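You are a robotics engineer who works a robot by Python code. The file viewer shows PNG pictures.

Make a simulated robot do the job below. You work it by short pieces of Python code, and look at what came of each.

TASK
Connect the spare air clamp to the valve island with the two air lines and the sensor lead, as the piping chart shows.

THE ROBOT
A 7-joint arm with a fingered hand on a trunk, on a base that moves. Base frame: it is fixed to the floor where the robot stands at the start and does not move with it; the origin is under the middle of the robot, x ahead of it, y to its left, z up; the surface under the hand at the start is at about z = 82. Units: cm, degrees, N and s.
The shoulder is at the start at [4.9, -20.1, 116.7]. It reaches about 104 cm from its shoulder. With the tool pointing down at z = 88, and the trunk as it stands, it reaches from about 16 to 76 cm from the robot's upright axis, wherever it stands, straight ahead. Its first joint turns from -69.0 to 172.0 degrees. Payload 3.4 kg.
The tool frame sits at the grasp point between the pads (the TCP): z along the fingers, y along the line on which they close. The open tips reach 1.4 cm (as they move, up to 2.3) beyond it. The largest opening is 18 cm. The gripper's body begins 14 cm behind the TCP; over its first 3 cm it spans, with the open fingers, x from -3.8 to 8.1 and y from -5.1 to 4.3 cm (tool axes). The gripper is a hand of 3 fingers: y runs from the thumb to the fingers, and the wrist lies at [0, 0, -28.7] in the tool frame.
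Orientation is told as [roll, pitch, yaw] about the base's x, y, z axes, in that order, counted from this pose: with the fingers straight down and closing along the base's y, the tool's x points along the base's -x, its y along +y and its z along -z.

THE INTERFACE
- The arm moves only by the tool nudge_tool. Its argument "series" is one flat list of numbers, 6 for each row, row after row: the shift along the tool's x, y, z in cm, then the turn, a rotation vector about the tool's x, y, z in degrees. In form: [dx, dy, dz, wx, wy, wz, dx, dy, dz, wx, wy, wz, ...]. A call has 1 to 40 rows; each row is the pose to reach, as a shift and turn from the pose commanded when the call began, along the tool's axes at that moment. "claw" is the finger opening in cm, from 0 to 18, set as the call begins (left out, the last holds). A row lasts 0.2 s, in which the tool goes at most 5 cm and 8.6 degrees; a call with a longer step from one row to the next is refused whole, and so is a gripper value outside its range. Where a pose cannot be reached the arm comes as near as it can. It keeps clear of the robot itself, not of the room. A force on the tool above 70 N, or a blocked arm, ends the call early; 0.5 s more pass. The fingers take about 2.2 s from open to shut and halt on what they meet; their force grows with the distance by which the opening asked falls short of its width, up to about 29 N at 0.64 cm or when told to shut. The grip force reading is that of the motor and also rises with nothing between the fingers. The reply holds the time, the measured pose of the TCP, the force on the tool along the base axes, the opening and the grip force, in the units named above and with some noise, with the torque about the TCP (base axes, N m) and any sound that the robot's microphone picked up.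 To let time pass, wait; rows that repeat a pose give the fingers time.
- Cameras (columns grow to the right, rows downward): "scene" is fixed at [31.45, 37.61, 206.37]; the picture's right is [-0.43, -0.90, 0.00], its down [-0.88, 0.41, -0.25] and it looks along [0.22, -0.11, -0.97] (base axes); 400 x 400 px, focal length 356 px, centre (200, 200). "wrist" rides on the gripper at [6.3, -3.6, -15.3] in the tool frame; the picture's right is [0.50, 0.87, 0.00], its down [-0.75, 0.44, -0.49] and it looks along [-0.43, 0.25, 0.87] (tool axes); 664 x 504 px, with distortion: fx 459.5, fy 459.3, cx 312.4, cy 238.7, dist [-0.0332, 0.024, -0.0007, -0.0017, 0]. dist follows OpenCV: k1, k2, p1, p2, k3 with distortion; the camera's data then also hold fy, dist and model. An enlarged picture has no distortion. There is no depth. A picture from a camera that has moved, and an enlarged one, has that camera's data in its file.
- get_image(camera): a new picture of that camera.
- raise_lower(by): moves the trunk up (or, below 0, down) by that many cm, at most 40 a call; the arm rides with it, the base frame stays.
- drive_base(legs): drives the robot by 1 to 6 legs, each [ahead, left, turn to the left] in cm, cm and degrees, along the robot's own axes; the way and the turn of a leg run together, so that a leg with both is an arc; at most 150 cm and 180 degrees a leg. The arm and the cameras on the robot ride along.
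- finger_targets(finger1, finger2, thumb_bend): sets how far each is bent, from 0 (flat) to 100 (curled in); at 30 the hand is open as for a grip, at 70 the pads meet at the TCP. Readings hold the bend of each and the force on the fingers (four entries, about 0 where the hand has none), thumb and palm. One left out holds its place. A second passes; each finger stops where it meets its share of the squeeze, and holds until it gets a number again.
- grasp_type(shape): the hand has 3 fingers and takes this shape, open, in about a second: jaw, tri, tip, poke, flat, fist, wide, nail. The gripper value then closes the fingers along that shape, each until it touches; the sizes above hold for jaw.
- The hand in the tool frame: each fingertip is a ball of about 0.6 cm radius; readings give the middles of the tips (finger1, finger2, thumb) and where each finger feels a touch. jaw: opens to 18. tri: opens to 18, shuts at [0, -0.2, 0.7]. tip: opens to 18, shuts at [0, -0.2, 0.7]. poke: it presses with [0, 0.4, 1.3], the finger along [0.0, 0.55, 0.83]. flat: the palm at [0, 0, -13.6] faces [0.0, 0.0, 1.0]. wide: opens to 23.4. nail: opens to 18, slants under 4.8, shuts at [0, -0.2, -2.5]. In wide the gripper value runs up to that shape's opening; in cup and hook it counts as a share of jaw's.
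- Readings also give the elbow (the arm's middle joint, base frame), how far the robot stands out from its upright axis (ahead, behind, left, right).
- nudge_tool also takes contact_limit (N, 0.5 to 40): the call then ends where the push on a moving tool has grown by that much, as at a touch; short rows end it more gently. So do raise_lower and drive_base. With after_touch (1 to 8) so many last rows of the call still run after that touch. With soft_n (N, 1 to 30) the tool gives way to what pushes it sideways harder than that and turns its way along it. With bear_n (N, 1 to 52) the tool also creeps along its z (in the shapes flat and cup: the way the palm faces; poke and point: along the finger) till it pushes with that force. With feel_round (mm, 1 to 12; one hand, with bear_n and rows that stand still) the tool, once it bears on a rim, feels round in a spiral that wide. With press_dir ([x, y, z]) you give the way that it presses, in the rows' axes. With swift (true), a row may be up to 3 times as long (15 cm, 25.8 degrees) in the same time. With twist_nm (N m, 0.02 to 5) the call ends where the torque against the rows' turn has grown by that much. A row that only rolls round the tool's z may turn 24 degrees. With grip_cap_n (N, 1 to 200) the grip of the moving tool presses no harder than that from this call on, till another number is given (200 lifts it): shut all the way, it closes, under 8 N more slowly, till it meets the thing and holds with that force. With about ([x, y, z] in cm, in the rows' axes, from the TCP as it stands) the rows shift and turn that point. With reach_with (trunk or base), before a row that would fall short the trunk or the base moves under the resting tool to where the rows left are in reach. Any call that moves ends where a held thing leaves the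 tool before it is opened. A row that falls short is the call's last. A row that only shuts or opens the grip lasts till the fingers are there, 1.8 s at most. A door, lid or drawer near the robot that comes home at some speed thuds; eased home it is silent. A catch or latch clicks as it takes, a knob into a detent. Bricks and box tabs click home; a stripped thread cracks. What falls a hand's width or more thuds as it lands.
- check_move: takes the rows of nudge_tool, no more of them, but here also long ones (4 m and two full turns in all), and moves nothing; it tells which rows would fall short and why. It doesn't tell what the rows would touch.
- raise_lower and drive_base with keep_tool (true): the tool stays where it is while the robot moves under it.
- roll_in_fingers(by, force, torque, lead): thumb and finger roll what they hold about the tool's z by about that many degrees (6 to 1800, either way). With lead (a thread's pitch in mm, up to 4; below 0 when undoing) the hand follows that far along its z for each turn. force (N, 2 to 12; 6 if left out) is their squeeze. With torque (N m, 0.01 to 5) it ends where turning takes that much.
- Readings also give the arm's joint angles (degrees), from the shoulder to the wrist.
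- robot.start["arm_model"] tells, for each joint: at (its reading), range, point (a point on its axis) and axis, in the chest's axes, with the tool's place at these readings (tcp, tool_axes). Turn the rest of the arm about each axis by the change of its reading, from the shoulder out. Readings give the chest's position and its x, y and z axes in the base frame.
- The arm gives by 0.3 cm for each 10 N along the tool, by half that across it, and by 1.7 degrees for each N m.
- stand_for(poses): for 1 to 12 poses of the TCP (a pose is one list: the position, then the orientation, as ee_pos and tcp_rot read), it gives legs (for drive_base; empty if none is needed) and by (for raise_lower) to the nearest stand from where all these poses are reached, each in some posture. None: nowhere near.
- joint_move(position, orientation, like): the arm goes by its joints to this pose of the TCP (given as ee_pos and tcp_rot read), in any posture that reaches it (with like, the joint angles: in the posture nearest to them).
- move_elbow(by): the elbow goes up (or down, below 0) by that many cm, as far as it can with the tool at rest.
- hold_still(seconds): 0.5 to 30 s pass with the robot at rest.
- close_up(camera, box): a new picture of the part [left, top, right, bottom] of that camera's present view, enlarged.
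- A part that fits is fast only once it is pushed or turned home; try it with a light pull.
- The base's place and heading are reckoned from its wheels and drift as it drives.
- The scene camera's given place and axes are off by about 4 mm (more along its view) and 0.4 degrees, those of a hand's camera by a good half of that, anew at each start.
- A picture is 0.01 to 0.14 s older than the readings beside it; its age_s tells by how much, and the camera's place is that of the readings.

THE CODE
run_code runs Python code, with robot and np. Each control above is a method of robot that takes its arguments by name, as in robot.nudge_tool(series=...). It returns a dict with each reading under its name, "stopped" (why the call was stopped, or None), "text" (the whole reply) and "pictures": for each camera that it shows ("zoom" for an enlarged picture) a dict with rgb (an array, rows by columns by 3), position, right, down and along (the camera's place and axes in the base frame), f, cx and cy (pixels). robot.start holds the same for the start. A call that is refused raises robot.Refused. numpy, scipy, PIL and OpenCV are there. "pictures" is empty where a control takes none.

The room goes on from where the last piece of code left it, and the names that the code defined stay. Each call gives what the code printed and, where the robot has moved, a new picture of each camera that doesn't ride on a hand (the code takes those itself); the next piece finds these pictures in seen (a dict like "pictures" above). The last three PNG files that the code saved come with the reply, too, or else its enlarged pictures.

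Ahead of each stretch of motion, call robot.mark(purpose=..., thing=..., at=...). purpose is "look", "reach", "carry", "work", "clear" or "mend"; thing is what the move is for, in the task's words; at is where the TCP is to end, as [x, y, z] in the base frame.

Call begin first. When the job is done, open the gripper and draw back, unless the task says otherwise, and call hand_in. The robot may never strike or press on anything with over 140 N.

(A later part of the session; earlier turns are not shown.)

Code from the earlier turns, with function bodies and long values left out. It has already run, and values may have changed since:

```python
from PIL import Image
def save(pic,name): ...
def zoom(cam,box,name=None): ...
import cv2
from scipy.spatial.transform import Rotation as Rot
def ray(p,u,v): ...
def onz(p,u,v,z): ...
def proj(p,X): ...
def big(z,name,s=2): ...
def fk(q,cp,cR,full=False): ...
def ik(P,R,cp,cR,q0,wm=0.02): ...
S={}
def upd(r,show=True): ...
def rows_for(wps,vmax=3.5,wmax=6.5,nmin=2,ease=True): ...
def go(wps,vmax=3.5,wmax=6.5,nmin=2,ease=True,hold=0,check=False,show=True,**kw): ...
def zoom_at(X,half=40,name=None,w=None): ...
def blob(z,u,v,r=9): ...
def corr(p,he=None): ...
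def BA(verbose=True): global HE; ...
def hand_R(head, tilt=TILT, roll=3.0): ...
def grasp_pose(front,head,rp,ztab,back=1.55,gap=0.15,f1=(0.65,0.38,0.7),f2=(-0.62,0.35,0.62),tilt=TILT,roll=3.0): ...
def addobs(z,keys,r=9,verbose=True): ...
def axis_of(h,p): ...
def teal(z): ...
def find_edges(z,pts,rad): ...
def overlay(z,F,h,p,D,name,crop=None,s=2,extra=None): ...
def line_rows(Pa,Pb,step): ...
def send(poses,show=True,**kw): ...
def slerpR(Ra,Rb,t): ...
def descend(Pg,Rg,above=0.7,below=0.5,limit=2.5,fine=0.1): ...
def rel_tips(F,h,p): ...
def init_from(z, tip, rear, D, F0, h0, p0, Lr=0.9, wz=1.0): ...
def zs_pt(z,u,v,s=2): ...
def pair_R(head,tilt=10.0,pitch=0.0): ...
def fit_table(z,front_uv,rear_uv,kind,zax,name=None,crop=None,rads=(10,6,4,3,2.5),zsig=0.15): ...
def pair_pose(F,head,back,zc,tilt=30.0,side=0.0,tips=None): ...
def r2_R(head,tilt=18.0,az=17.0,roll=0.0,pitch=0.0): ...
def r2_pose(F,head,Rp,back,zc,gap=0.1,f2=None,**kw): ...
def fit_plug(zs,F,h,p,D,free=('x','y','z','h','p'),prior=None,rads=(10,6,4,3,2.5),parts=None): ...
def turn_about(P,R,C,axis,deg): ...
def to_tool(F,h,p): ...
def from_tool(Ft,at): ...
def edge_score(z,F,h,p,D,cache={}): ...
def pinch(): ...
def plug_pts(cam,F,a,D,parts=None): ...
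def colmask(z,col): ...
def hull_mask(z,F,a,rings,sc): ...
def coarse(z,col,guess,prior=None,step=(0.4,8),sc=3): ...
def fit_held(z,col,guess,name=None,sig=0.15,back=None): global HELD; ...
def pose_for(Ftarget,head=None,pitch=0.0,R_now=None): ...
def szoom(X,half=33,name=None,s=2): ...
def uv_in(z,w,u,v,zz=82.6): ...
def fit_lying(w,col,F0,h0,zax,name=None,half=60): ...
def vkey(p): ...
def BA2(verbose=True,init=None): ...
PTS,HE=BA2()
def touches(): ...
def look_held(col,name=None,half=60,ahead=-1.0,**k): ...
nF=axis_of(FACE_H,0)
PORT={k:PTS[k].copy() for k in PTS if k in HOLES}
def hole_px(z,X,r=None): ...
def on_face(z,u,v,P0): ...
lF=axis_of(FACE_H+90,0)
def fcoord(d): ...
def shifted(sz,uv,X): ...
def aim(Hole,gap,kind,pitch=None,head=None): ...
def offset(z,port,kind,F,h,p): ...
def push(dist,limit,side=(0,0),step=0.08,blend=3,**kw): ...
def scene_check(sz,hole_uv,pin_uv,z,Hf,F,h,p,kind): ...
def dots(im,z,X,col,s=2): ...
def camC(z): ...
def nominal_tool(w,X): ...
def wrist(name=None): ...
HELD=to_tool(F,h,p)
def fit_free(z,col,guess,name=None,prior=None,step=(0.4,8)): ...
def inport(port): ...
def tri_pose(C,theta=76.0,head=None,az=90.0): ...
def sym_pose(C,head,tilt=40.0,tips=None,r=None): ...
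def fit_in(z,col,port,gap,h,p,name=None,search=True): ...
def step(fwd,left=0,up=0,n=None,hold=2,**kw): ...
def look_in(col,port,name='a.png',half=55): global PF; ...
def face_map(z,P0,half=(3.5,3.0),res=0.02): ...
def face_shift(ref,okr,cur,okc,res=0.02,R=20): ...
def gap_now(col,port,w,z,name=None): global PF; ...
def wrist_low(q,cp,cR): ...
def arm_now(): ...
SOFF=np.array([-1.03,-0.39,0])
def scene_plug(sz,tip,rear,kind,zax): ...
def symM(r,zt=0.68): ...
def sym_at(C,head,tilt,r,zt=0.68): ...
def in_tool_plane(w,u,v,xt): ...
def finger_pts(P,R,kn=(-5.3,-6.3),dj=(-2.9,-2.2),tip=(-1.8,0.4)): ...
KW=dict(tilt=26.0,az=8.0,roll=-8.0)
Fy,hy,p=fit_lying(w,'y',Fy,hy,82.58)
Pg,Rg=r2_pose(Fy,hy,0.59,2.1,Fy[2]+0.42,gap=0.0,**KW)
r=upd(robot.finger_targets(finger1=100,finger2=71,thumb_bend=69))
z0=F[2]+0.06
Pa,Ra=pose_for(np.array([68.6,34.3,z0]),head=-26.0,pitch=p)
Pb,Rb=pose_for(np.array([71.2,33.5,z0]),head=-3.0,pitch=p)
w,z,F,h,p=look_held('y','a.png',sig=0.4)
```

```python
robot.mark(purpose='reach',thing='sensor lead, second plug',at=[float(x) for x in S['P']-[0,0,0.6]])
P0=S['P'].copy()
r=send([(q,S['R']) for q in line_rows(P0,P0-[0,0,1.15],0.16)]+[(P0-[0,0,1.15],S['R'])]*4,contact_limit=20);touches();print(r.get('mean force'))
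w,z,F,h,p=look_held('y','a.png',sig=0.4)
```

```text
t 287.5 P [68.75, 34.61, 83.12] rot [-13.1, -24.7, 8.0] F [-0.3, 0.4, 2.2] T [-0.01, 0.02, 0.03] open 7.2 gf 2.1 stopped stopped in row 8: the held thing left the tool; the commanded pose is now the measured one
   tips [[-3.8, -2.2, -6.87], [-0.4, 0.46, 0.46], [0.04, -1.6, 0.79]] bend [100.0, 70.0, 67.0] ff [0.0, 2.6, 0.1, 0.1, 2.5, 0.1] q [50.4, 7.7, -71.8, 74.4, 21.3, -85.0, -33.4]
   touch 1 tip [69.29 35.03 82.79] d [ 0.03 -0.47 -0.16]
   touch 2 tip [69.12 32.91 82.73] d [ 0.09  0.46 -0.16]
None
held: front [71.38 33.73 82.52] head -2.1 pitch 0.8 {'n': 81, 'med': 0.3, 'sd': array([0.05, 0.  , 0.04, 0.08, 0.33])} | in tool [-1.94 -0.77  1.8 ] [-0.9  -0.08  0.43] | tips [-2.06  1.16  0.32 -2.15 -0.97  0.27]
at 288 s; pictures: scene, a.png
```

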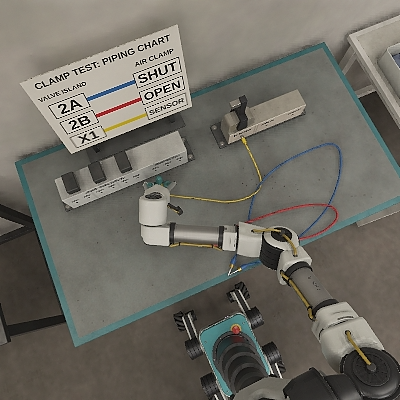

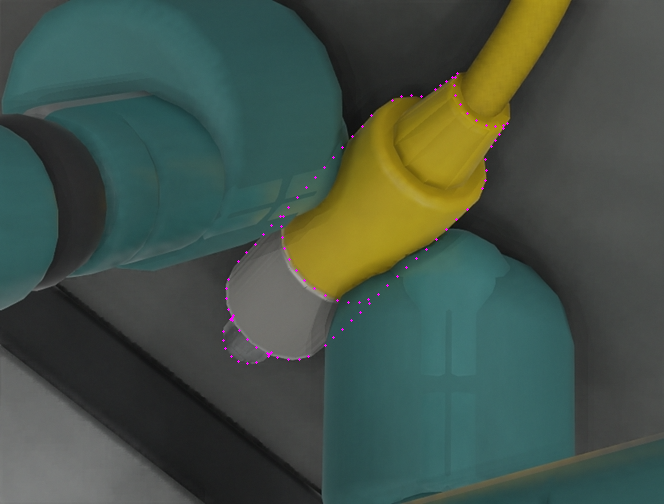

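```python
P0=S['P'].copy()
r=send([(q,S['R']) for q in line_rows(P0,P0-[0,0,0.8],0.2)]+[(P0-[0,0,0.8],S['R'])]*4);touches();print(r.get('mean force'))
w,z,F,h,p=look_held('y','a.png',sig=0.4)
```

```text
t 288.8 P [68.76, 34.65, 83.13] rot [-13.2, -24.9, 8.1] F [-1.1, -0.3, 2.2] T [-0.01, -0.01, 0.02] open 7.2 gf 2.6 stopped stopped in row 4: the held thing left the tool; the commanded pose is now the measured one
   tips [[-3.8, -2.2, -6.87], [-0.36, 0.44, 0.52], [0.04, -1.6, 0.79]] bend [100.0, 70.0, 67.0] ff [0.1, 2.9, 0.0, 0.0, 2.7, 0.1] q [50.3, 7.7, -71.8, 74.5, 21.0, -84.9, -33.3]
   touch 1 tip [69.29 35.04 82.73] d [ 0.16 -0.42 -0.27]
   touch 2 tip [69.14 32.95 82.75] d [ 0.05  0.39 -0.18]
None
held: front [71.37 33.76 82.53] head -2.4 pitch 1.0 {'n': 79, 'med': 0.26, 'sd': array([0.05, 0.  , 0.04, 0.08, 0.3 ])} | in tool [-1.94 -0.79  1.83] [-0.9  -0.09  0.43] | tips [-2.09  1.13  0.27 -2.16 -0.96  0.29]
at 289 s; pictures: scene, a.png
```

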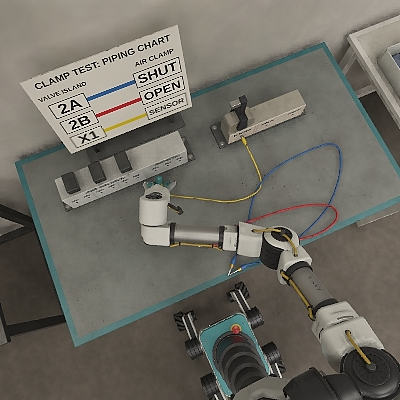

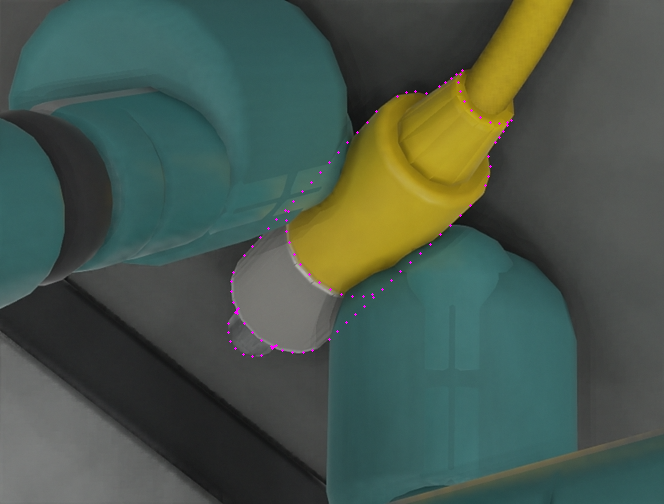

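```python
r=upd(robot.finger_targets(finger1=100,finger2=71,thumb_bend=67.3));touches()
w=wrist()
P0=S['P'].copy()
r=send([(q,S['R']) for q in line_rows(P0,P0-[0,0,0.8],0.2)]+[(P0-[0,0,0.8],S['R'])]*4,grip_cap_n=200);touches();print(r.get('mean force'))
w,z,F,h,p=look_held('y','a.png',sig=0.4)
```

```text
t 289.8 P [68.69, 34.69, 83.34] rot [-13.1, -24.9, 8.0] F [-0.2, -0.6, 4.4] T [-0.01, 0.03, 0.01] open 7.15 gf 5.9 stopped None
   tips [[-3.8, -2.2, -6.87], [-0.36, 0.44, 0.52], [0.04, -1.6, 0.79]] bend [100.0, 70.0, 66.0] ff [0.1, 6.6, 0.1, 0.0, 4.3, 0.0] q [50.3, 7.8, -71.8, 74.7, 21.0, -84.9, -33.3]
   touch 1 tip [69.22 35.08 82.94] d [ 0.07 -0.28 -0.48]
   touch 2 tip [69.07 32.99 82.95] d [ 0.    0.56 -0.15]
t 291.2 P [69.02, 34.65, 83.23] rot [-13.0, -25.3, 8.1] F [-1.1, -1.4, 4.1] T [-0.03, 0.01, -0.02] open 7.09 gf 7.1 stopped stopped in row 5: the held thing left the tool; the commanded pose is now the measured one
   tips [[-3.8, -2.2, -6.87], [-0.36, 0.44, 0.52], [0.01, -1.47, 0.72]] bend [100.0, 70.0, 66.0] ff [0.0, 9.0, 0.0, 0.1, 5.9, 0.1] q [50.2, 7.8, -71.8, 74.6, 20.6, -84.6, -33.1]
   touch 1 tip [69.55 35.04 82.84] d [ 0.05 -0.17 -0.5 ]
   touch 2 tip [69.39 33.09 82.89] d [ 0.03  0.39 -0.11]
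None
held: front [71.47 33.78 82.49] head -3.1 pitch 1.1 {'n': 74, 'med': 0.26, 'sd': array([0.05, 0.  , 0.03, 0.08, 0.29])} | in tool [-1.89 -0.74  1.91] [-0.9  -0.1   0.43] | tips [-2.09  1.08  0.37 -2.15 -0.88  0.42]
at 291 s; pictures: scene, a.png
```

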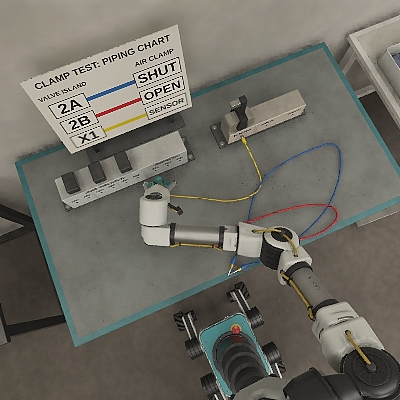

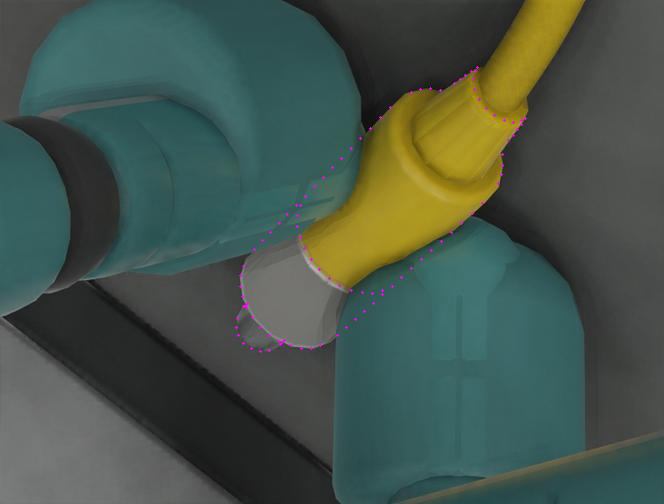

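```python
print({k:np.round(v,2) for k,v in PTS.items()})
w=wrist('a.png')
sz=szoom(np.array([76,22,90.]),25,'b.png',2)
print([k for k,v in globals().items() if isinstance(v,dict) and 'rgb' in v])
print(SOFF)
```

```text
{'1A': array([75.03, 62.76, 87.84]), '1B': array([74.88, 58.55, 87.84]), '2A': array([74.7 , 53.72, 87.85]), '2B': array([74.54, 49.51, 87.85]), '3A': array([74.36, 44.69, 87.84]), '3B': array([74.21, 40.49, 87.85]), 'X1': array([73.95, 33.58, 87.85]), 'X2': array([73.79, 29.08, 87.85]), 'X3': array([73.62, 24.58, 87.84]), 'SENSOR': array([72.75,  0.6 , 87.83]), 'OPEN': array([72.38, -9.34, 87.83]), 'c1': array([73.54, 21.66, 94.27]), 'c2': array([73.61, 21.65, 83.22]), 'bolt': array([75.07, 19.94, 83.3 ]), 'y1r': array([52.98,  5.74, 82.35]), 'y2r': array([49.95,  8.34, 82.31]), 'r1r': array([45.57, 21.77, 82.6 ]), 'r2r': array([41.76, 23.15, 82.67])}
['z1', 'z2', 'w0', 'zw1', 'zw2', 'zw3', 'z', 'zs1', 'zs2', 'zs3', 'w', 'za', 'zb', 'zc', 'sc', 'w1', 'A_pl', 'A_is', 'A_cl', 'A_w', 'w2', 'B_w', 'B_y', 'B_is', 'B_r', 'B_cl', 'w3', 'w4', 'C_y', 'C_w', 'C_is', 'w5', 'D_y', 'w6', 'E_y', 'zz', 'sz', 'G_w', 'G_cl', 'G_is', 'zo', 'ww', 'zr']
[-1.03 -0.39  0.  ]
at 291 s; pictures: a.png, b.png
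```

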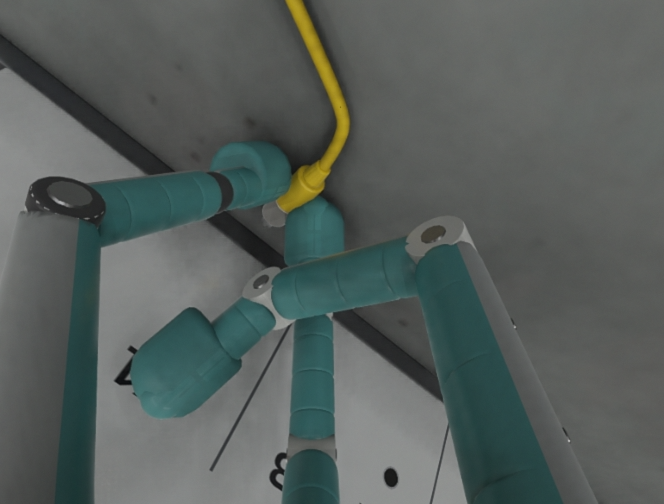

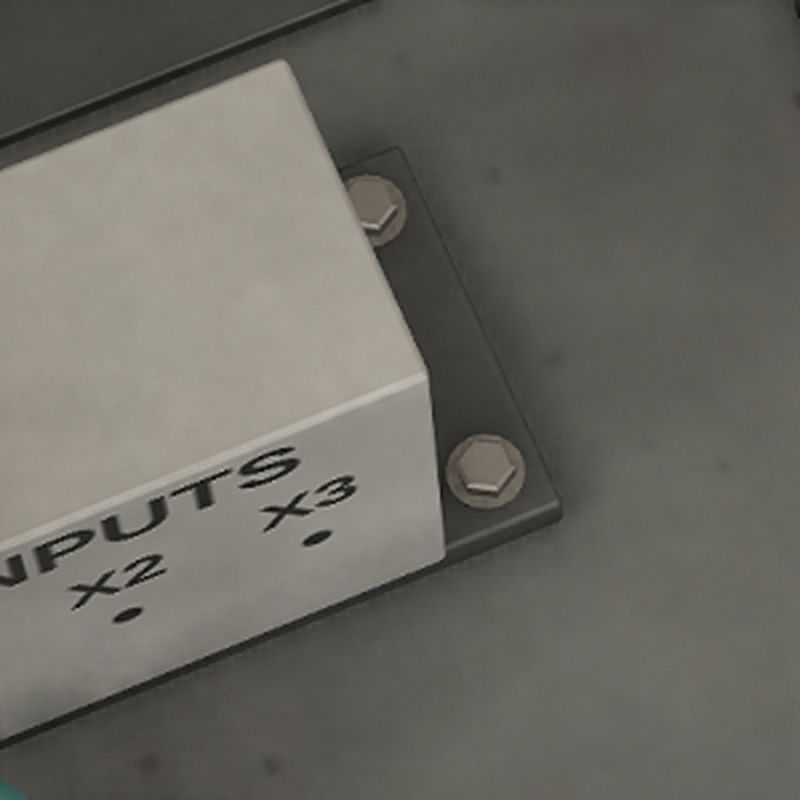

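```python
C1=PTS['c1'].copy()
Pb,Rb=pose_for(np.array([71.0,22.5,F[2]+0.12]),head=-2.1,pitch=p)
robot.mark(purpose='mend',thing='sensor lead plug, deeper grip at the island edge',at=[float(x) for x in Pb])
go([(S['P']+[-0.3,-1.5,0.1],S['R']),(Pb,Rb)],vmax=2.0,wmax=5,grip_cap_n=5.5);touches()
r=send([(q,S['R']) for q in line_rows(S['P'],S['P']-[0,0,0.8],0.08)],contact_limit=2.5);touches()
w,z,F,h,p=look_held('y','a.png',sig=0.4);save(w,'b.png')
def vdepth(): return round(float(HELD[0]@[0.42,0.14,0.9]),2)
print('v',vdepth())
```

```text
t 293.3 P [68.55, 23.36, 83.33] rot [-13.1, -25.2, 9.2] F [0.0, 1.3, 2.8] T [0.03, -0.01, 0.01] open 7.11 gf 3.8 stopped None
   tips [[-3.8, -2.2, -6.87], [-0.53, 0.5, 0.79], [0.03, -1.36, 0.81]] bend [100.0, 70.0, 67.0] ff [0.0, 5.2, 0.0, 0.0, 2.7, 0.0] q [46.9, 21.9, -67.8, 86.0, 22.5, -82.7, -38.4]
   touch 1 tip [69.35 23.8  82.76] d [-0.18 -0.25 -0.13]
   touch 2 tip [68.97 21.9  82.88] d [ 0.09  0.36 -0.06]
t 294.9 P [68.51, 23.33, 83.33] rot [-13.0, -25.2, 9.1] F [0.4, 1.2, 1.7] T [-0.01, -0.03, -0.04] open 7.11 gf 3.2 stopped stopped in row 5: the force on the tool changed by as much as was asked; the commanded pose now lies on the row's line, as far along as the tool got
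   tips [[-3.8, -2.2, -6.87], [-0.53, 0.5, 0.79], [0.03, -1.36, 0.81]] bend [100.0, 70.0, 67.0] ff [0.0, 4.0, 0.1, 0.0, 2.5, 0.0] q [46.8, 22.0, -67.8, 86.1, 22.5, -82.8, -38.3]
   touch 1 tip [69.31 23.77 82.76] d [-0.12 -0.29 -0.1 ]
   touch 2 tip [68.92 21.87 82.88] d [ 0.16  0.44 -0.06]
held: front [71.45 22.44 82.38] head -10.3 pitch 10.4 {'n': 52, 'med': 0.51, 'sd': array([0.06, 0.01, 0.05, 0.27, 0.78])} | in tool [-2.26 -0.79  2.28] [-0.92 -0.27  0.3 ] | tips [-2.37  0.82  0.75 -2.39 -1.12  0.88]
v 0.99
at 295 s; pictures: scene, a.png, b.png
```

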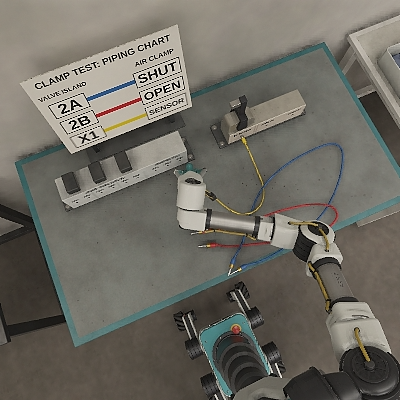

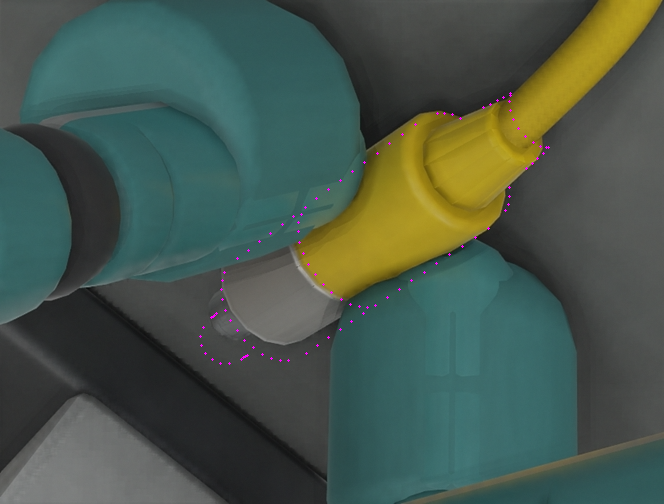

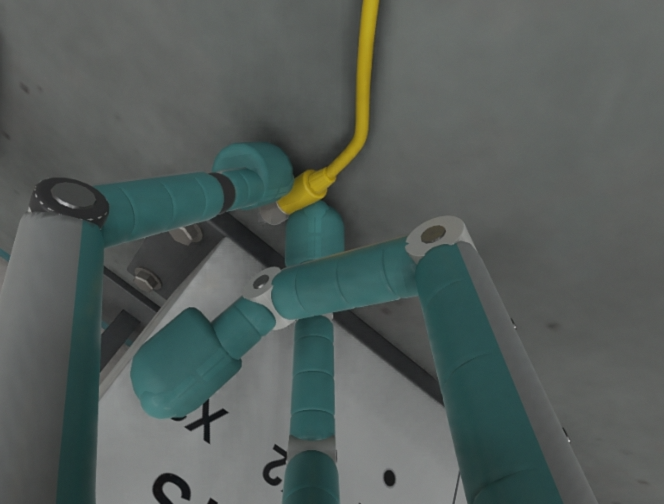

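```python
w=wrist()
F,h,p=fit_lying(w,'y',np.array([71.1,22.4,82.58]),-13,82.58,'a.png');HELD=to_tool(F,h,p);print(HELD,vdepth())
Ftop=C1+5.3*nF+0.85*lF+[0,0,0.59]
Pt,Rt=pose_for(Ftop,head=-4,pitch=p)
Pu=np.r_[S['P'][0]+0.2,S['P'][1],Pt[2]+0.6]
wps=[(Pu-[0,0,3.5],slerpR(S['R'],Rt,0.5)),(Pu+[1.0,0,0.5],slerpR(S['R'],Rt,0.7)),(Pt+[-0.8,0,0.8],Rt),(Pt,Rt)]
go(wps,vmax=3.6,wmax=6,check=True)
rows=rows_for(wps,3.6,6)
for rw in rows: print((S['P']+S['R']@rw[:3]+S['R']@Rot.from_rotvec(np.radians(rw[3:])).as_matrix()@HELD[0]).round(1))
```

```text
lying [70.95 22.32 82.55] -10.1 0.3 {'n': 71, 'med': 0.24, 'sd': array([0.04, 0.  , 0.03, 0.12, 0.36])} | tips [-2.    1.04  0.16 -2.04 -0.9   0.28]
(array([-1.87, -0.91,  1.93]), array([-0.86, -0.23,  0.46])) 0.83
8 every row is in reach
fingertips at the last pose, as now bent (base frame): [[76.7, 22.6, 103.8], [76.9, 23.6, 95.1], [76.8, 21.6, 95.2]]
[71.  22.3 83.8]
[71.  22.4 86.2]
[71.1 22.4 89.5]
[71.3 22.5 92.9]
[72.2 22.5 96. ]
[75.3 22.4 95.9]
[78.  22.3 95.7]
[78.9 22.3 94.9]
at 295 s; pictures: scene, a.png
```

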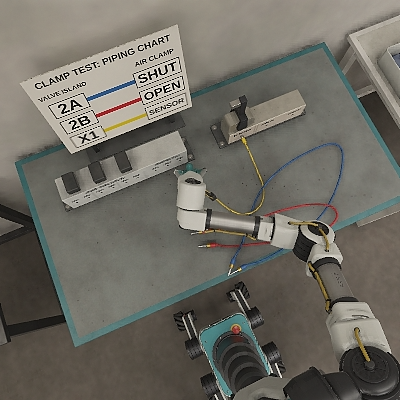

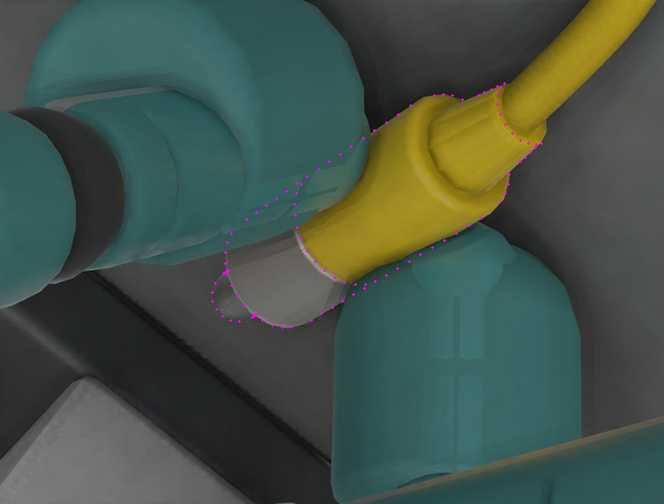

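```python
robot.mark(purpose='mend',thing='sensor lead plug, deeper grip at the island edge',at=[float(x) for x in Pt])
go(wps,vmax=3.6,wmax=6);touches()
w,z,F,h,p=look_held('y','a.png',sig=0.4);save(w,'b.png');print(vdepth())
```

```text
t 296.9 P [76.23, 23.14, 95.8] rot [-13.3, -25.3, 15.2] F [-1.1, 0.3, 3.3] T [0.01, -0.01, 0.0] open 7.11 gf 3.5 stopped None
   tips [[-3.8, -2.2, -6.87], [-0.53, 0.5, 0.79], [0.04, -1.5, 0.79]] bend [100.0, 70.0, 67.0] ff [0.0, 3.8, 0.0, 0.1, 3.1, 0.1] q [59.8, 19.2, -63.1, 79.8, 32.9, -85.9, -52.5]
   touch 1 tip [76.98 23.66 95.23] d [-0.07 -0.39 -0.22]
   touch 2 tip [76.8  21.59 95.4 ] d [ 0.05  0.5  -0.23]
held: front [78.92 22.49 95.05] head -2.4 pitch 0.5 {'n': 72, 'med': 0.25, 'sd': array([0.04, 0.01, 0.03, 0.1 , 0.25])} | in tool [-1.82 -0.86  1.95] [-0.86 -0.2   0.46] | tips [-1.93  1.06  0.2  -2.01 -1.01  0.37]
0.87
at 297 s; pictures: scene, a.png, b.png
```

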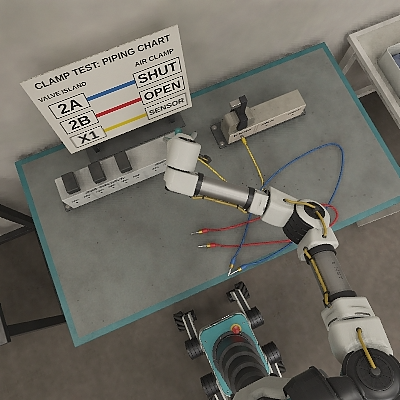

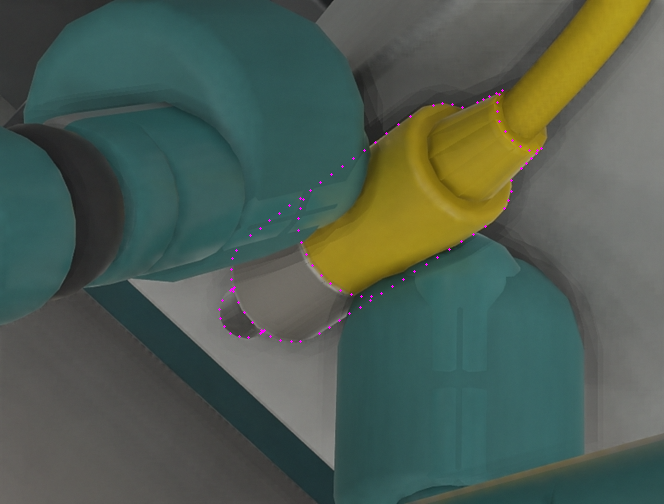

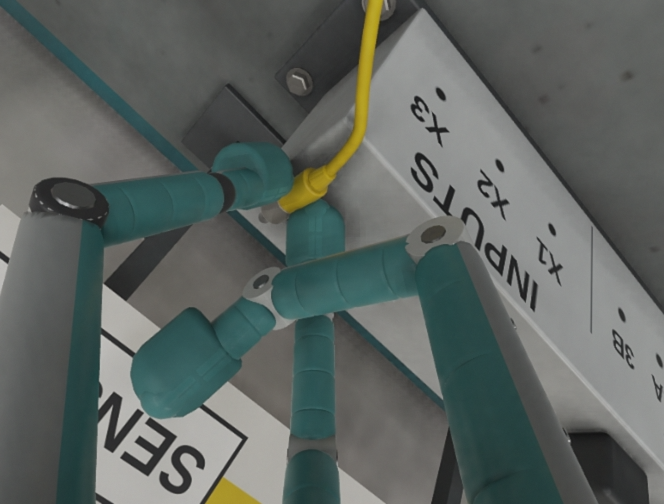

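```python
ze=zoom('wrist',[260,85,400,195]);
im=np.asarray(ze['rgb']).astype(float);g=np.clip((im-70)*2.6,0,255).astype(np.uint8)
zt=F[2]-0.59
for s_ in np.linspace(0,7,15):
    for off,col in ((0,(255,0,0)),):
        X=np.r_[(C1+s_*nF+off*lF)[:2],zt];u,v=proj(ze,X)[0];cv2.circle(g,(int(u),int(v)),2,col,-1)
Image.fromarray(g).resize((1328,int(2*g.shape[0])),Image.LANCZOS).save('a.png');print(g.shape,zt)
```

```text
(504, 664, 3) 94.46056698653913
at 297 s; pictures: a.png
```

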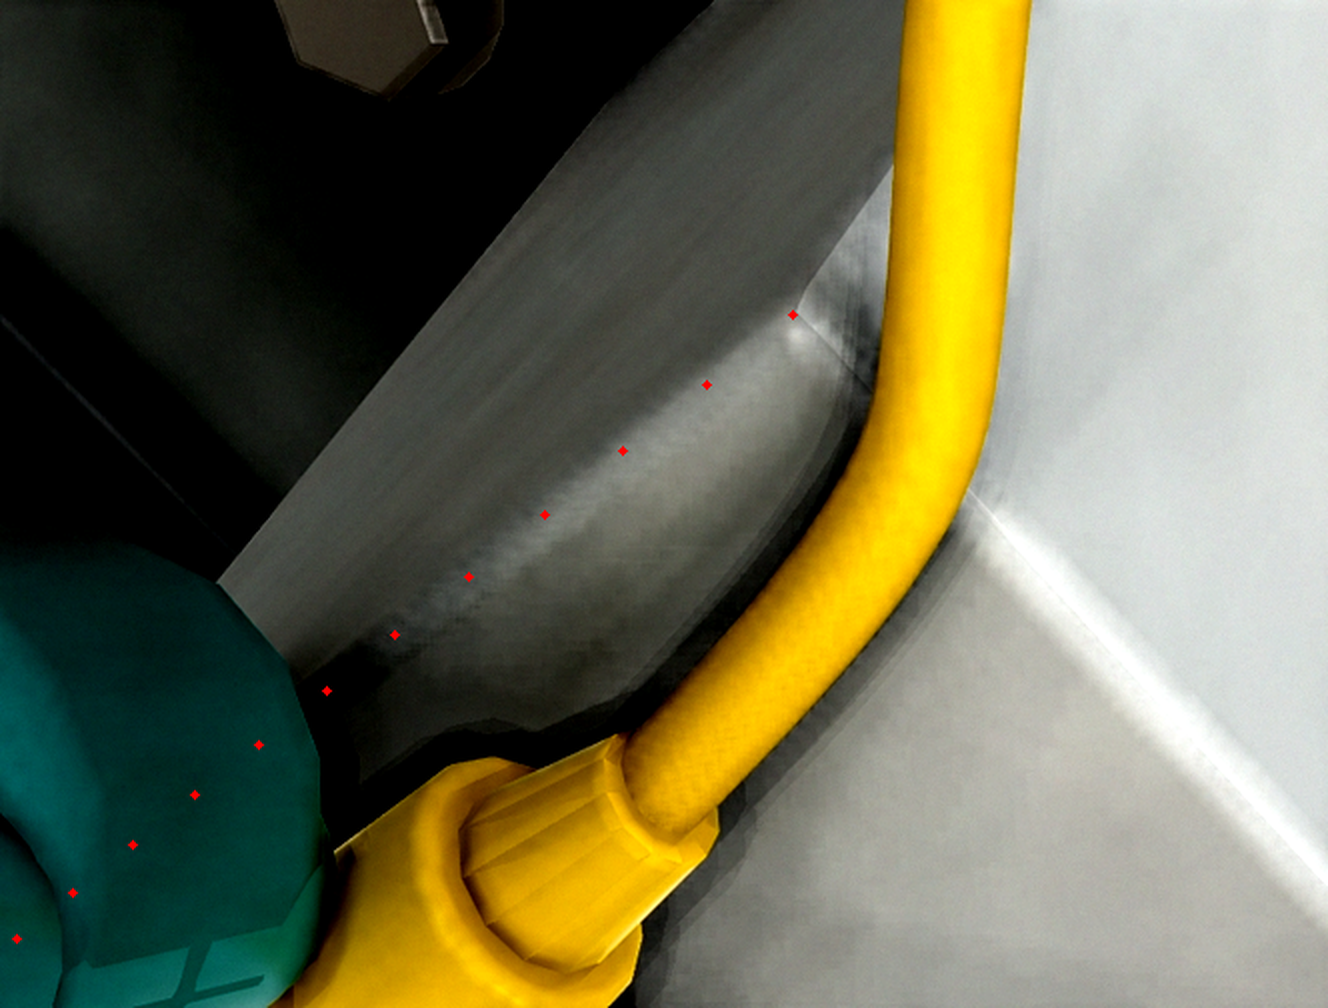

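```python
w=wrist();F,h,p=from_tool(*HELD)
ins=(F-2.0*axis_of(h,p)-C1)@lF;print('inset',ins)
P0,R0=S['P'].copy(),S['R'].copy();poses=[]
for s_,rl in ((0.3,2),(0.65,7),(0.9,14),(1,21),(1,26),(1,28)):
    P_,R_=turn_about(P0,R0,F,axis_of(h,0),rl);poses.append((P_-s_*(ins-0.3)*lF+[0,0,0.04],R_))
robot.mark(purpose='mend',thing='sensor lead plug, deeper grip at the island edge',at=[float(x) for x in poses[-1][0]])
r=send(poses);touches()
w,z,F,h,p=look_held('y','a.png',sig=0.4);save(w,'b.png');print(vdepth(),'inset',(F-2.0*axis_of(h,p)-C1)@lF)
```

```text
inset 1.037484607105369
t 298.5 P [76.16, 21.89, 95.97] rot [18.0, -30.3, 0.1] F [0.2, 0.6, 2.6] T [0.0, -0.03, -0.01] open 7.12 gf 2.8 stopped None
   tips [[-3.8, -2.2, -6.87], [-0.46, 0.6, 0.73], [0.01, -1.32, 0.69]] bend [100.0, 69.0, 67.0] ff [0.0, 3.4, 0.0, 0.0, 1.7, 0.0] q [51.0, 28.6, -47.5, 86.0, 49.4, -70.3, -56.0]
   touch 1 tip [76.81 22.69 95.76] d [-0.01 -0.29 -0.28]
   touch 2 tip [76.69 20.85 95.05] d [ 0.1   0.44 -0.05]
held: front [78.94 21.49 94.97] head -5.7 pitch 0.2 {'n': 77, 'med': 0.25, 'sd': array([0.04, 0.02, 0.02, 0.19, 0.19])} | in tool [-1.89 -0.83  1.93] [-0.86 -0.25  0.44] | tips [-2.11  0.78  0.65 -2.06 -1.07 -0.07]
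0.83 inset 0.152510213833863
at 299 s; pictures: scene, a.png, b.png
```

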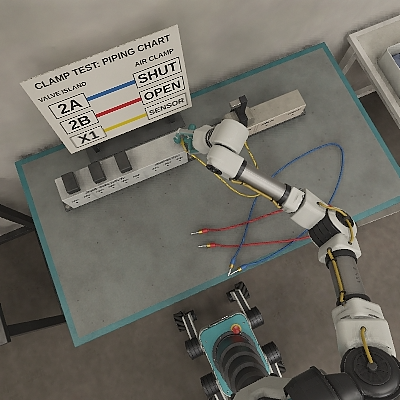

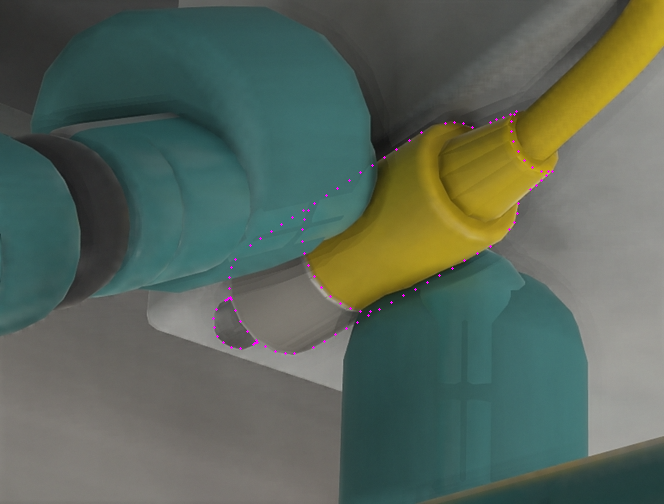

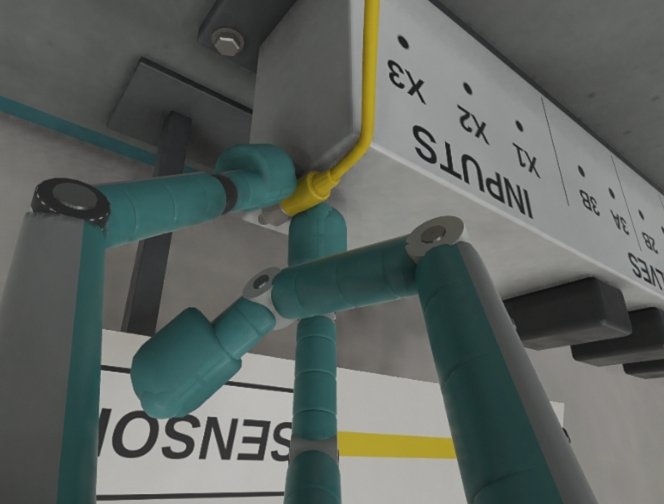

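```python
dd=0.5*lF+np.array([0,0,-0.866]);P0=S['P'].copy()
r=send([(P0+dd*t,S['R']) for t in (0.15,0.3,0.45,0.55,0.55)]);touches();print(r.get('mean force'))
w,z,F,h,p=look_held('y','a.png',sig=0.4);print(vdepth(),'inset',(F-2.0*axis_of(h,p)-C1)@lF)
def pinch_off(F,h,p):
    T=rel_tips(F,h,p)[1:,1:];d=T[0]-T[1];n=np.array([-d[1],d[0]])/np.linalg.norm(d);return round(float(T.mean(0)@n),2),round(float(np.degrees(np.arctan2(d[1],d[0]))),1)
print('offset, roll of pinch line',pinch_off(F,h,p))
```

```text
t 299.9 P [76.23, 22.04, 95.48] rot [18.0, -30.3, 0.1] F [-0.7, -1.5, 2.4] T [-0.01, -0.03, -0.01] open 7.12 gf 3.0 stopped None
   tips [[-3.8, -2.2, -6.87], [-0.46, 0.6, 0.73], [0.01, -1.32, 0.69]] bend [100.0, 69.0, 67.0] ff [0.0, 2.6, 0.0, 0.0, 2.6, 0.1] q [50.6, 28.3, -47.7, 85.6, 48.9, -69.8, -55.9]
   touch 1 tip [76.88 22.84 95.27] d [ 0.13 -0.19 -0.29]
   touch 2 tip [76.76 21.   94.56] d [0.06 0.4  0.17]
None
held: front [79.02 21.57 94.87] head -6.3 pitch 0.1 {'n': 79, 'med': 0.24, 'sd': array([0.04, 0.02, 0.02, 0.2 , 0.19])} | in tool [-2.16 -0.98  1.39] [-0.86 -0.26  0.44] | tips [-2.16  1.06  0.11 -2.08 -0.78 -0.6 ]
0.21 inset 0.25561442628205605
offset, roll of pinch line (-0.28, 21.2)
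at 300 s; pictures: scene, a.png
```

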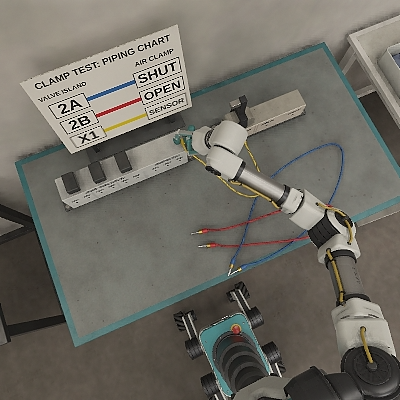

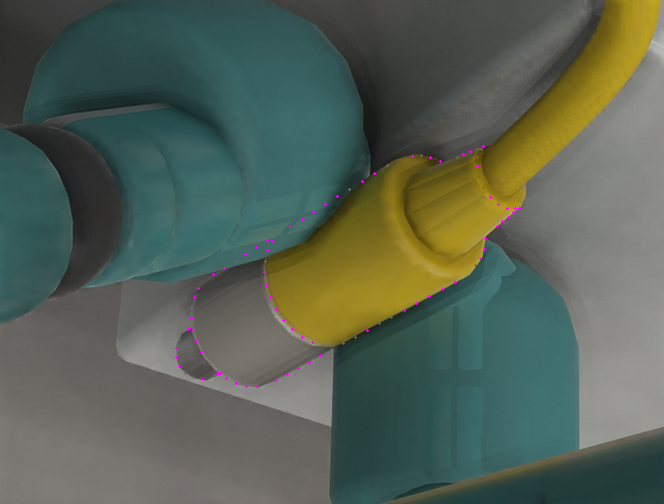

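```python
P0,R0=S['P'].copy(),S['R'].copy();poses=[]
for dl,dz,rl in ((0.0,0.3,0),(0.3,0.7,-5),(1.0,0.9,-12),(1.9,0.9,-18),(2.5,0.85,-21)):
    P_,R_=turn_about(P0,R0,F,axis_of(h,0),rl);poses.append((P_+dl*lF+[0,0,dz],R_))
robot.mark(purpose='carry',thing='sensor lead plug to X1',at=[69.9,34.2,88.2])
r=send(poses,grip_cap_n=12);touches()
w,z,F,h,p=look_held('y',None,sig=0.4);print(vdepth(),pinch_off(F,h,p))
r=upd(robot.finger_targets(finger1=100,finger2=71,thumb_bend=69));touches()
w,z,F,h,p=look_held('y','a.png',sig=0.4);print(vdepth(),pinch_off(F,h,p))
```

```text
t 301.6 P [76.18, 23.3, 96.14] rot [3.4, -28.0, 7.2] F [-1.3, -0.3, 0.4] T [0.01, 0.03, 0.03] open 7.18 gf 2.3 stopped stopped in row 5: the held thing left the tool; the commanded pose is now the measured one
   tips [[-3.8, -2.2, -6.87], [-0.28, 0.3, 0.66], [0.02, -1.46, 0.77]] bend [100.0, 70.0, 67.0] ff [0.0, 2.0, 0.0, 0.0, 2.0, 0.1] q [56.1, 23.8, -54.8, 83.6, 41.3, -79.1, -52.8]
   touch 1 tip [76.68 23.7  95.71] d [ 0.02 -0.26  0.08]
   touch 2 tip [76.74 21.95 95.38] d [-0.06  0.32  0.27]
held: front [78.9  22.55 96.31] head 2.0 pitch 12.7 {'n': 87, 'med': 0.25, 'sd': array([0.03, 0.01, 0.02, 0.12, 0.24])} | in tool [-2.19 -0.85  0.92] [-0.96 -0.1   0.26] | tips [-2.02  0.96 -0.16 -2.1  -0.79 -0.49]
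-0.21 (-0.34, 10.6)
t 303.2 P [76.1, 23.28, 96.11] rot [3.7, -27.9, 7.1] F [-0.7, -0.3, 0.5] T [-0.03, 0.0, 0.01] open 7.15 gf 0.1 stopped None
   tips [[-3.8, -2.2, -6.87], [-0.61, 0.26, 0.67], [0.02, -0.51, 0.56]] bend [100.0, 70.0, 69.0] ff [0.0, 0.1, 0.1, 0.0, 0.0, 0.0] q [56.0, 23.8, -54.7, 83.6, 41.4, -78.9, -52.9]
held: front [78.47 24.   95.05] head 26.2 pitch -14.2 {'n': 12, 'med': 0.02, 'sd': array([ 0.42,  0.62,  0.65, 10.65, 10.38])} | in tool [-1.67  0.4   1.93] [-0.69  0.28  0.66] | tips [-1.61  0.29  0.22 -2.33 -0.25 -0.21]
1.09 (-0.01, 38.6)
at 304 s; pictures: scene, a.png
```

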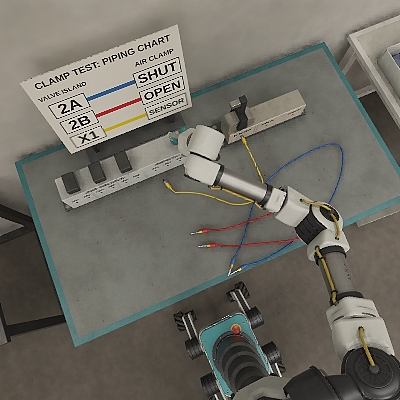

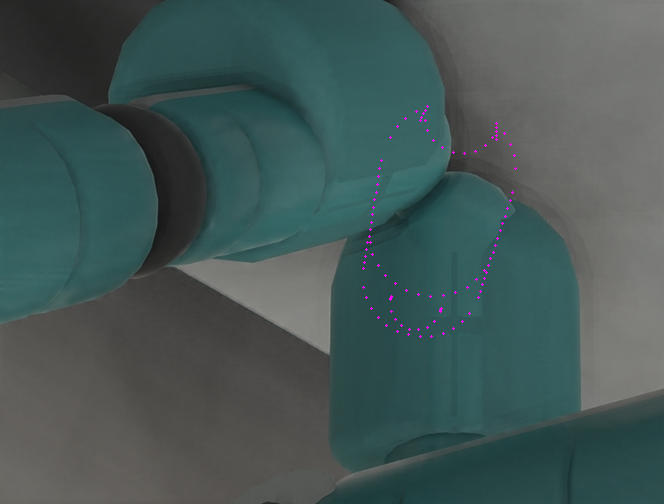

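```python
sz=szoom(np.array([66,37,82.6]),25,'a.png',2)
s2=zoom('scene',[150,110,340,300]);big(s2,'b.png',2)
w=wrist('c.png')
```

```text
at 304 s; pictures: a.png, b.png, c.png
```

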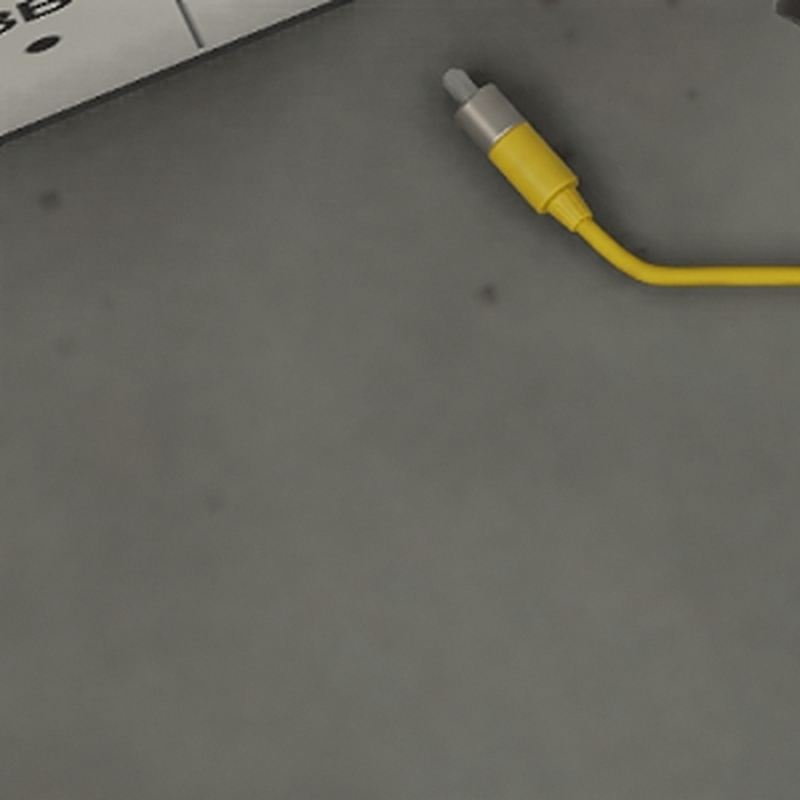

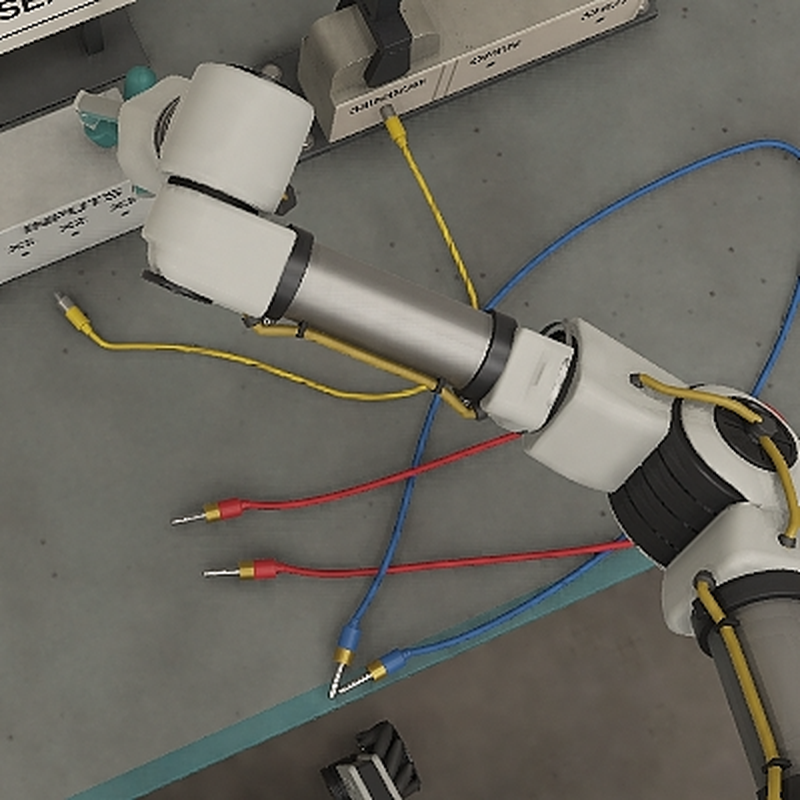

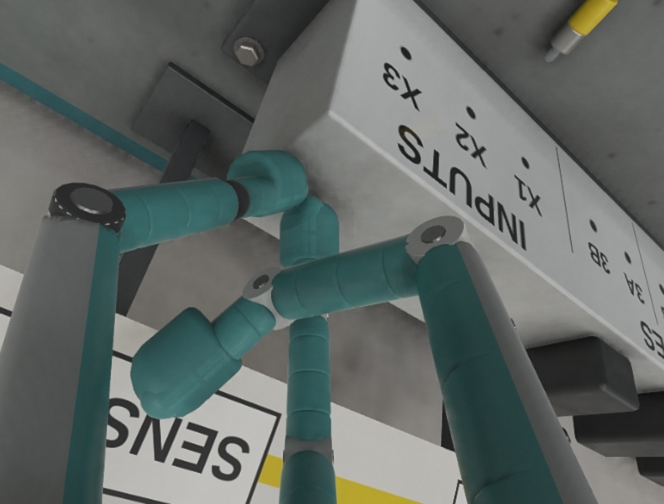

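```python
zf=zoom('wrist',[170,0,370,150],'a.png')
Fy,hy=scene_plug(sz,(450,70),(585,225),'y',82.6)
Fy,hy,p=fit_lying(w,'y',onz(w,561,46,82.6),hy,82.6,'b.png')
```

```text
scene plug [70.83 32.25 82.6 ] 15.3 4.83
lying [70.54 32.13 82.71] 16.8 -1.2 {'n': 79, 'med': 0.08, 'sd': array([0.02, 0.04, 0.06, 0.29, 0.46])} | tips [  3.45 -10.06  13.03   2.75 -10.72  12.78]
at 304 s; pictures: a.png, b.png
```

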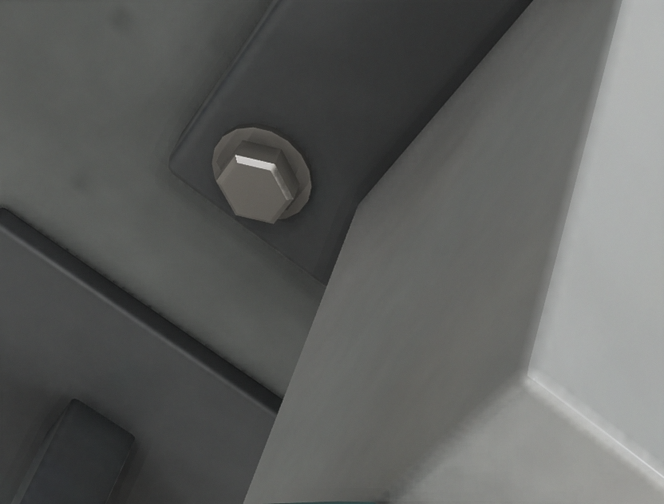

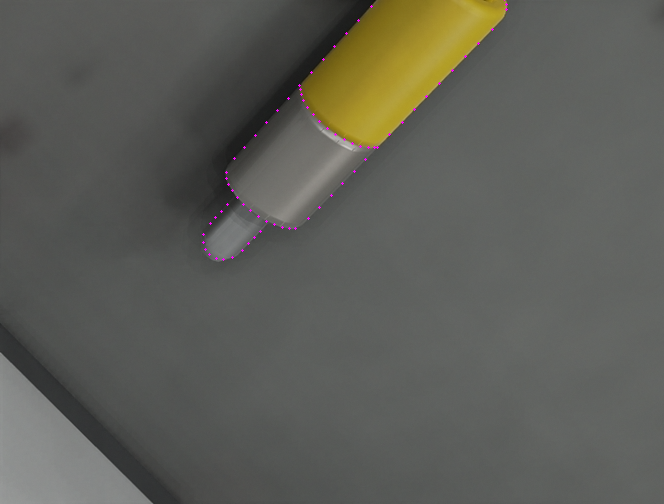

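```python
def on_plane(z,u,v,P0,n):
    o,d=ray(z,u,v);return o+d*((P0-o)@n)/(d@n)
c1n=on_face(zf,527,377,PORT['X1']);print('top corner',c1n,fcoord(c1n-C1))
for uv in ((360,203),(530,0)):
    X=on_plane(zf,*uv,c1n,lF);print('wall foot',X,fcoord(X-c1n))
for zt in (83.05,83.25):
    print(zt,[fcoord(onz(zf,*uv,zt)-c1n).round(2) for uv in ((172,163),(277,0),(360,203),(530,0),(262,173))])
```

```text
top corner [73.51 21.58 94.38] [-0.03 -0.09  0.1 ]
wall foot [81.13 21.3  83.33] [  7.62   0.   -11.05]
wall foot [76.42 21.47 83.06] [  2.91   0.   -11.32]
83.05 [array([  9.62,  -2.88, -11.33]), array([  5.73,  -3.  , -11.33]), array([  7.83,   0.06, -11.33]), array([  2.91,   0.  , -11.33]), array([  8.6 ,  -1.57, -11.33])]
83.25 [array([  9.46,  -2.9 , -11.13]), array([  5.6 ,  -3.01, -11.13]), array([  7.68,   0.02, -11.13]), array([  2.81,  -0.04, -11.13]), array([  8.45,  -1.6 , -11.13])]
at 304 s; pictures: none, as the robot has not moved
```

```python
C1=c1n.copy();Fy[2]=82.6
KW=dict(tilt=26.0,az=9.0,roll=-8.0)
Pg,Rg=r2_pose(Fy,hy,0.59,2.2,82.85,gap=0.0,f2=(-0.34,0.27,0.5),**KW)
robot.mark(purpose='mend',thing='sensor lead, second plug',at=[float(x) for x in Pg])
r=upd(robot.finger_targets(finger1=100,finger2=71,thumb_bend=62))
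go([(S['P']+[-2.5,0.8,0.9],S['R']),(np.array([68.3,28.0,94.0]),slerpR(S['R'],Rg,0.5)),(Pg+[0,0,1.4]+0.1*axis_of(hy+90,0),Rg)],vmax=2.6,wmax=6,grip_cap_n=5.5)
w=wrist();Fy,hy,p=fit_lying(w,'y',Fy,hy,82.58,'a.png')
Pg,Rg=r2_pose(Fy,hy,0.59,2.2,Fy[2]+0.36,gap=0.0,**KW)
send([(q,Rg) for q in line_rows(S['P'],Pg+[0,0,0.3],0.3)+line_rows(Pg+[0,0,0.3],Pg-[0,0,0.5],0.08)],contact_limit=1.8);touches()
w=wrist();Fy,hy,p=fit_lying(w,'y',Fy,hy,82.55)
r=upd(robot.finger_targets(finger1=100,finger2=71,thumb_bend=69)); print(r.get('mean force'));touches()
w=wrist();z=zoom_at(Fy-1.0*axis_of(hy,0),60,None,w)
F,h,p=fit_held(z,'y',(Fy,hy,0),'a.png',sig=0.4);print(vdepth(),pinch_off(F,h,p))
```

```text
t 304.6 P [76.12, 23.25, 96.13] rot [3.7, -27.9, 7.1] F [0.3, -0.5, -0.2] T [-0.02, 0.01, 0.03] open 7.07 gf 0.1 stopped None
   tips [[-3.8, -2.2, -6.87], [-0.29, 0.12, 0.52], [0.0, -2.22, 0.66]] bend [100.0, 71.0, 62.0] ff [0.1, 0.0, 0.0, 0.0, 0.0, 0.1] q [56.0, 23.8, -54.7, 83.6, 41.4, -78.9, -52.9]
t 307.0 P [67.78, 32.28, 84.61] rot [-13.1, -24.0, 30.2] F [0.4, -0.3, 1.0] T [0.01, -0.04, -0.01] open 7.06 gf 0.1 stopped None
   tips [[-3.8, -2.2, -6.87], [-0.29, 0.12, 0.52], [0.05, -2.36, 0.71]] bend [100.0, 71.0, 62.0] ff [0.1, 0.0, 0.0, 0.1, 0.1, 0.1] q [49.0, 18.8, -70.4, 87.9, 26.9, -78.8, -54.0]
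lying [70.62 32.24 82.67] 16.0 0.4 {'n': 95, 'med': 0.21, 'sd': array([0.03, 0.01, 0.03, 0.08, 0.29])} | tips [-2.2   0.83  1.57 -2.04 -1.67  1.78]
t 310.1 P [67.69, 32.64, 83.33] rot [-13.1, -24.0, 30.2] F [0.6, -0.2, 2.8] T [0.04, -0.03, 0.0] open 7.06 gf 1.2 stopped stopped in row 13: the force on the tool changed by as much as was asked; the commanded pose now lies on the row's line, as far along as the tool got
   tips [[-3.8, -2.2, -6.87], [-0.16, 0.26, 0.65], [0.05, -2.36, 0.71]] bend [100.0, 71.0, 62.0] ff [0.0, 2.4, 0.0, 0.0, 0.0, 0.0] q [48.3, 18.1, -70.9, 86.3, 26.0, -77.3, -53.8]
   touch 1 tip [68.01 32.95 82.76] d [ 0.15  0.08 -0.69]
lying [70.56 32.17 82.49] 16.1 0.3 {'n': 102, 'med': 0.27, 'sd': array([0.03, 0.01, 0.03, 0.07, 0.26])} | tips [-2.21  1.33  0.1  -1.98 -1.26  0.5 ]
t 311.4 P [67.57, 32.47, 83.29] rot [-13.2, -24.0, 30.2] F [0.4, -0.9, 2.7] T [-0.05, -0.04, -0.04] open 7.24 gf 3.8 stopped None
   tips [[-3.8, -2.2, -6.87], [-0.3, 0.23, 0.53], [-0.02, -1.89, 0.94]] bend [100.0, 71.0, 66.0] ff [0.0, 4.4, 0.0, 0.1, 3.7, 0.0] q [48.3, 18.1, -71.0, 86.2, 26.1, -77.3, -53.8]
[-0.15, -0.14, 2.13]
   touch 1 tip [67.95 32.81 82.89] d [ 0.15 -0.28 -0.35]
   touch 2 tip [68.79 30.8  82.86] d [-0.18  0.44 -0.11]
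held: front [70.56 32.38 82.48] head 17.3 pitch 1.0 {'n': 81, 'med': 0.28, 'sd': array([0.04, 0.02, 0.04, 0.08, 0.29])} | in tool [-1.94 -1.07  1.9 ] [-0.9  -0.13  0.42] | tips [-2.22  1.12  0.33 -2.02 -1.05  0.29]
0.75 (0.31, 1.1)
at 311 s; pictures: scene, a.png
```

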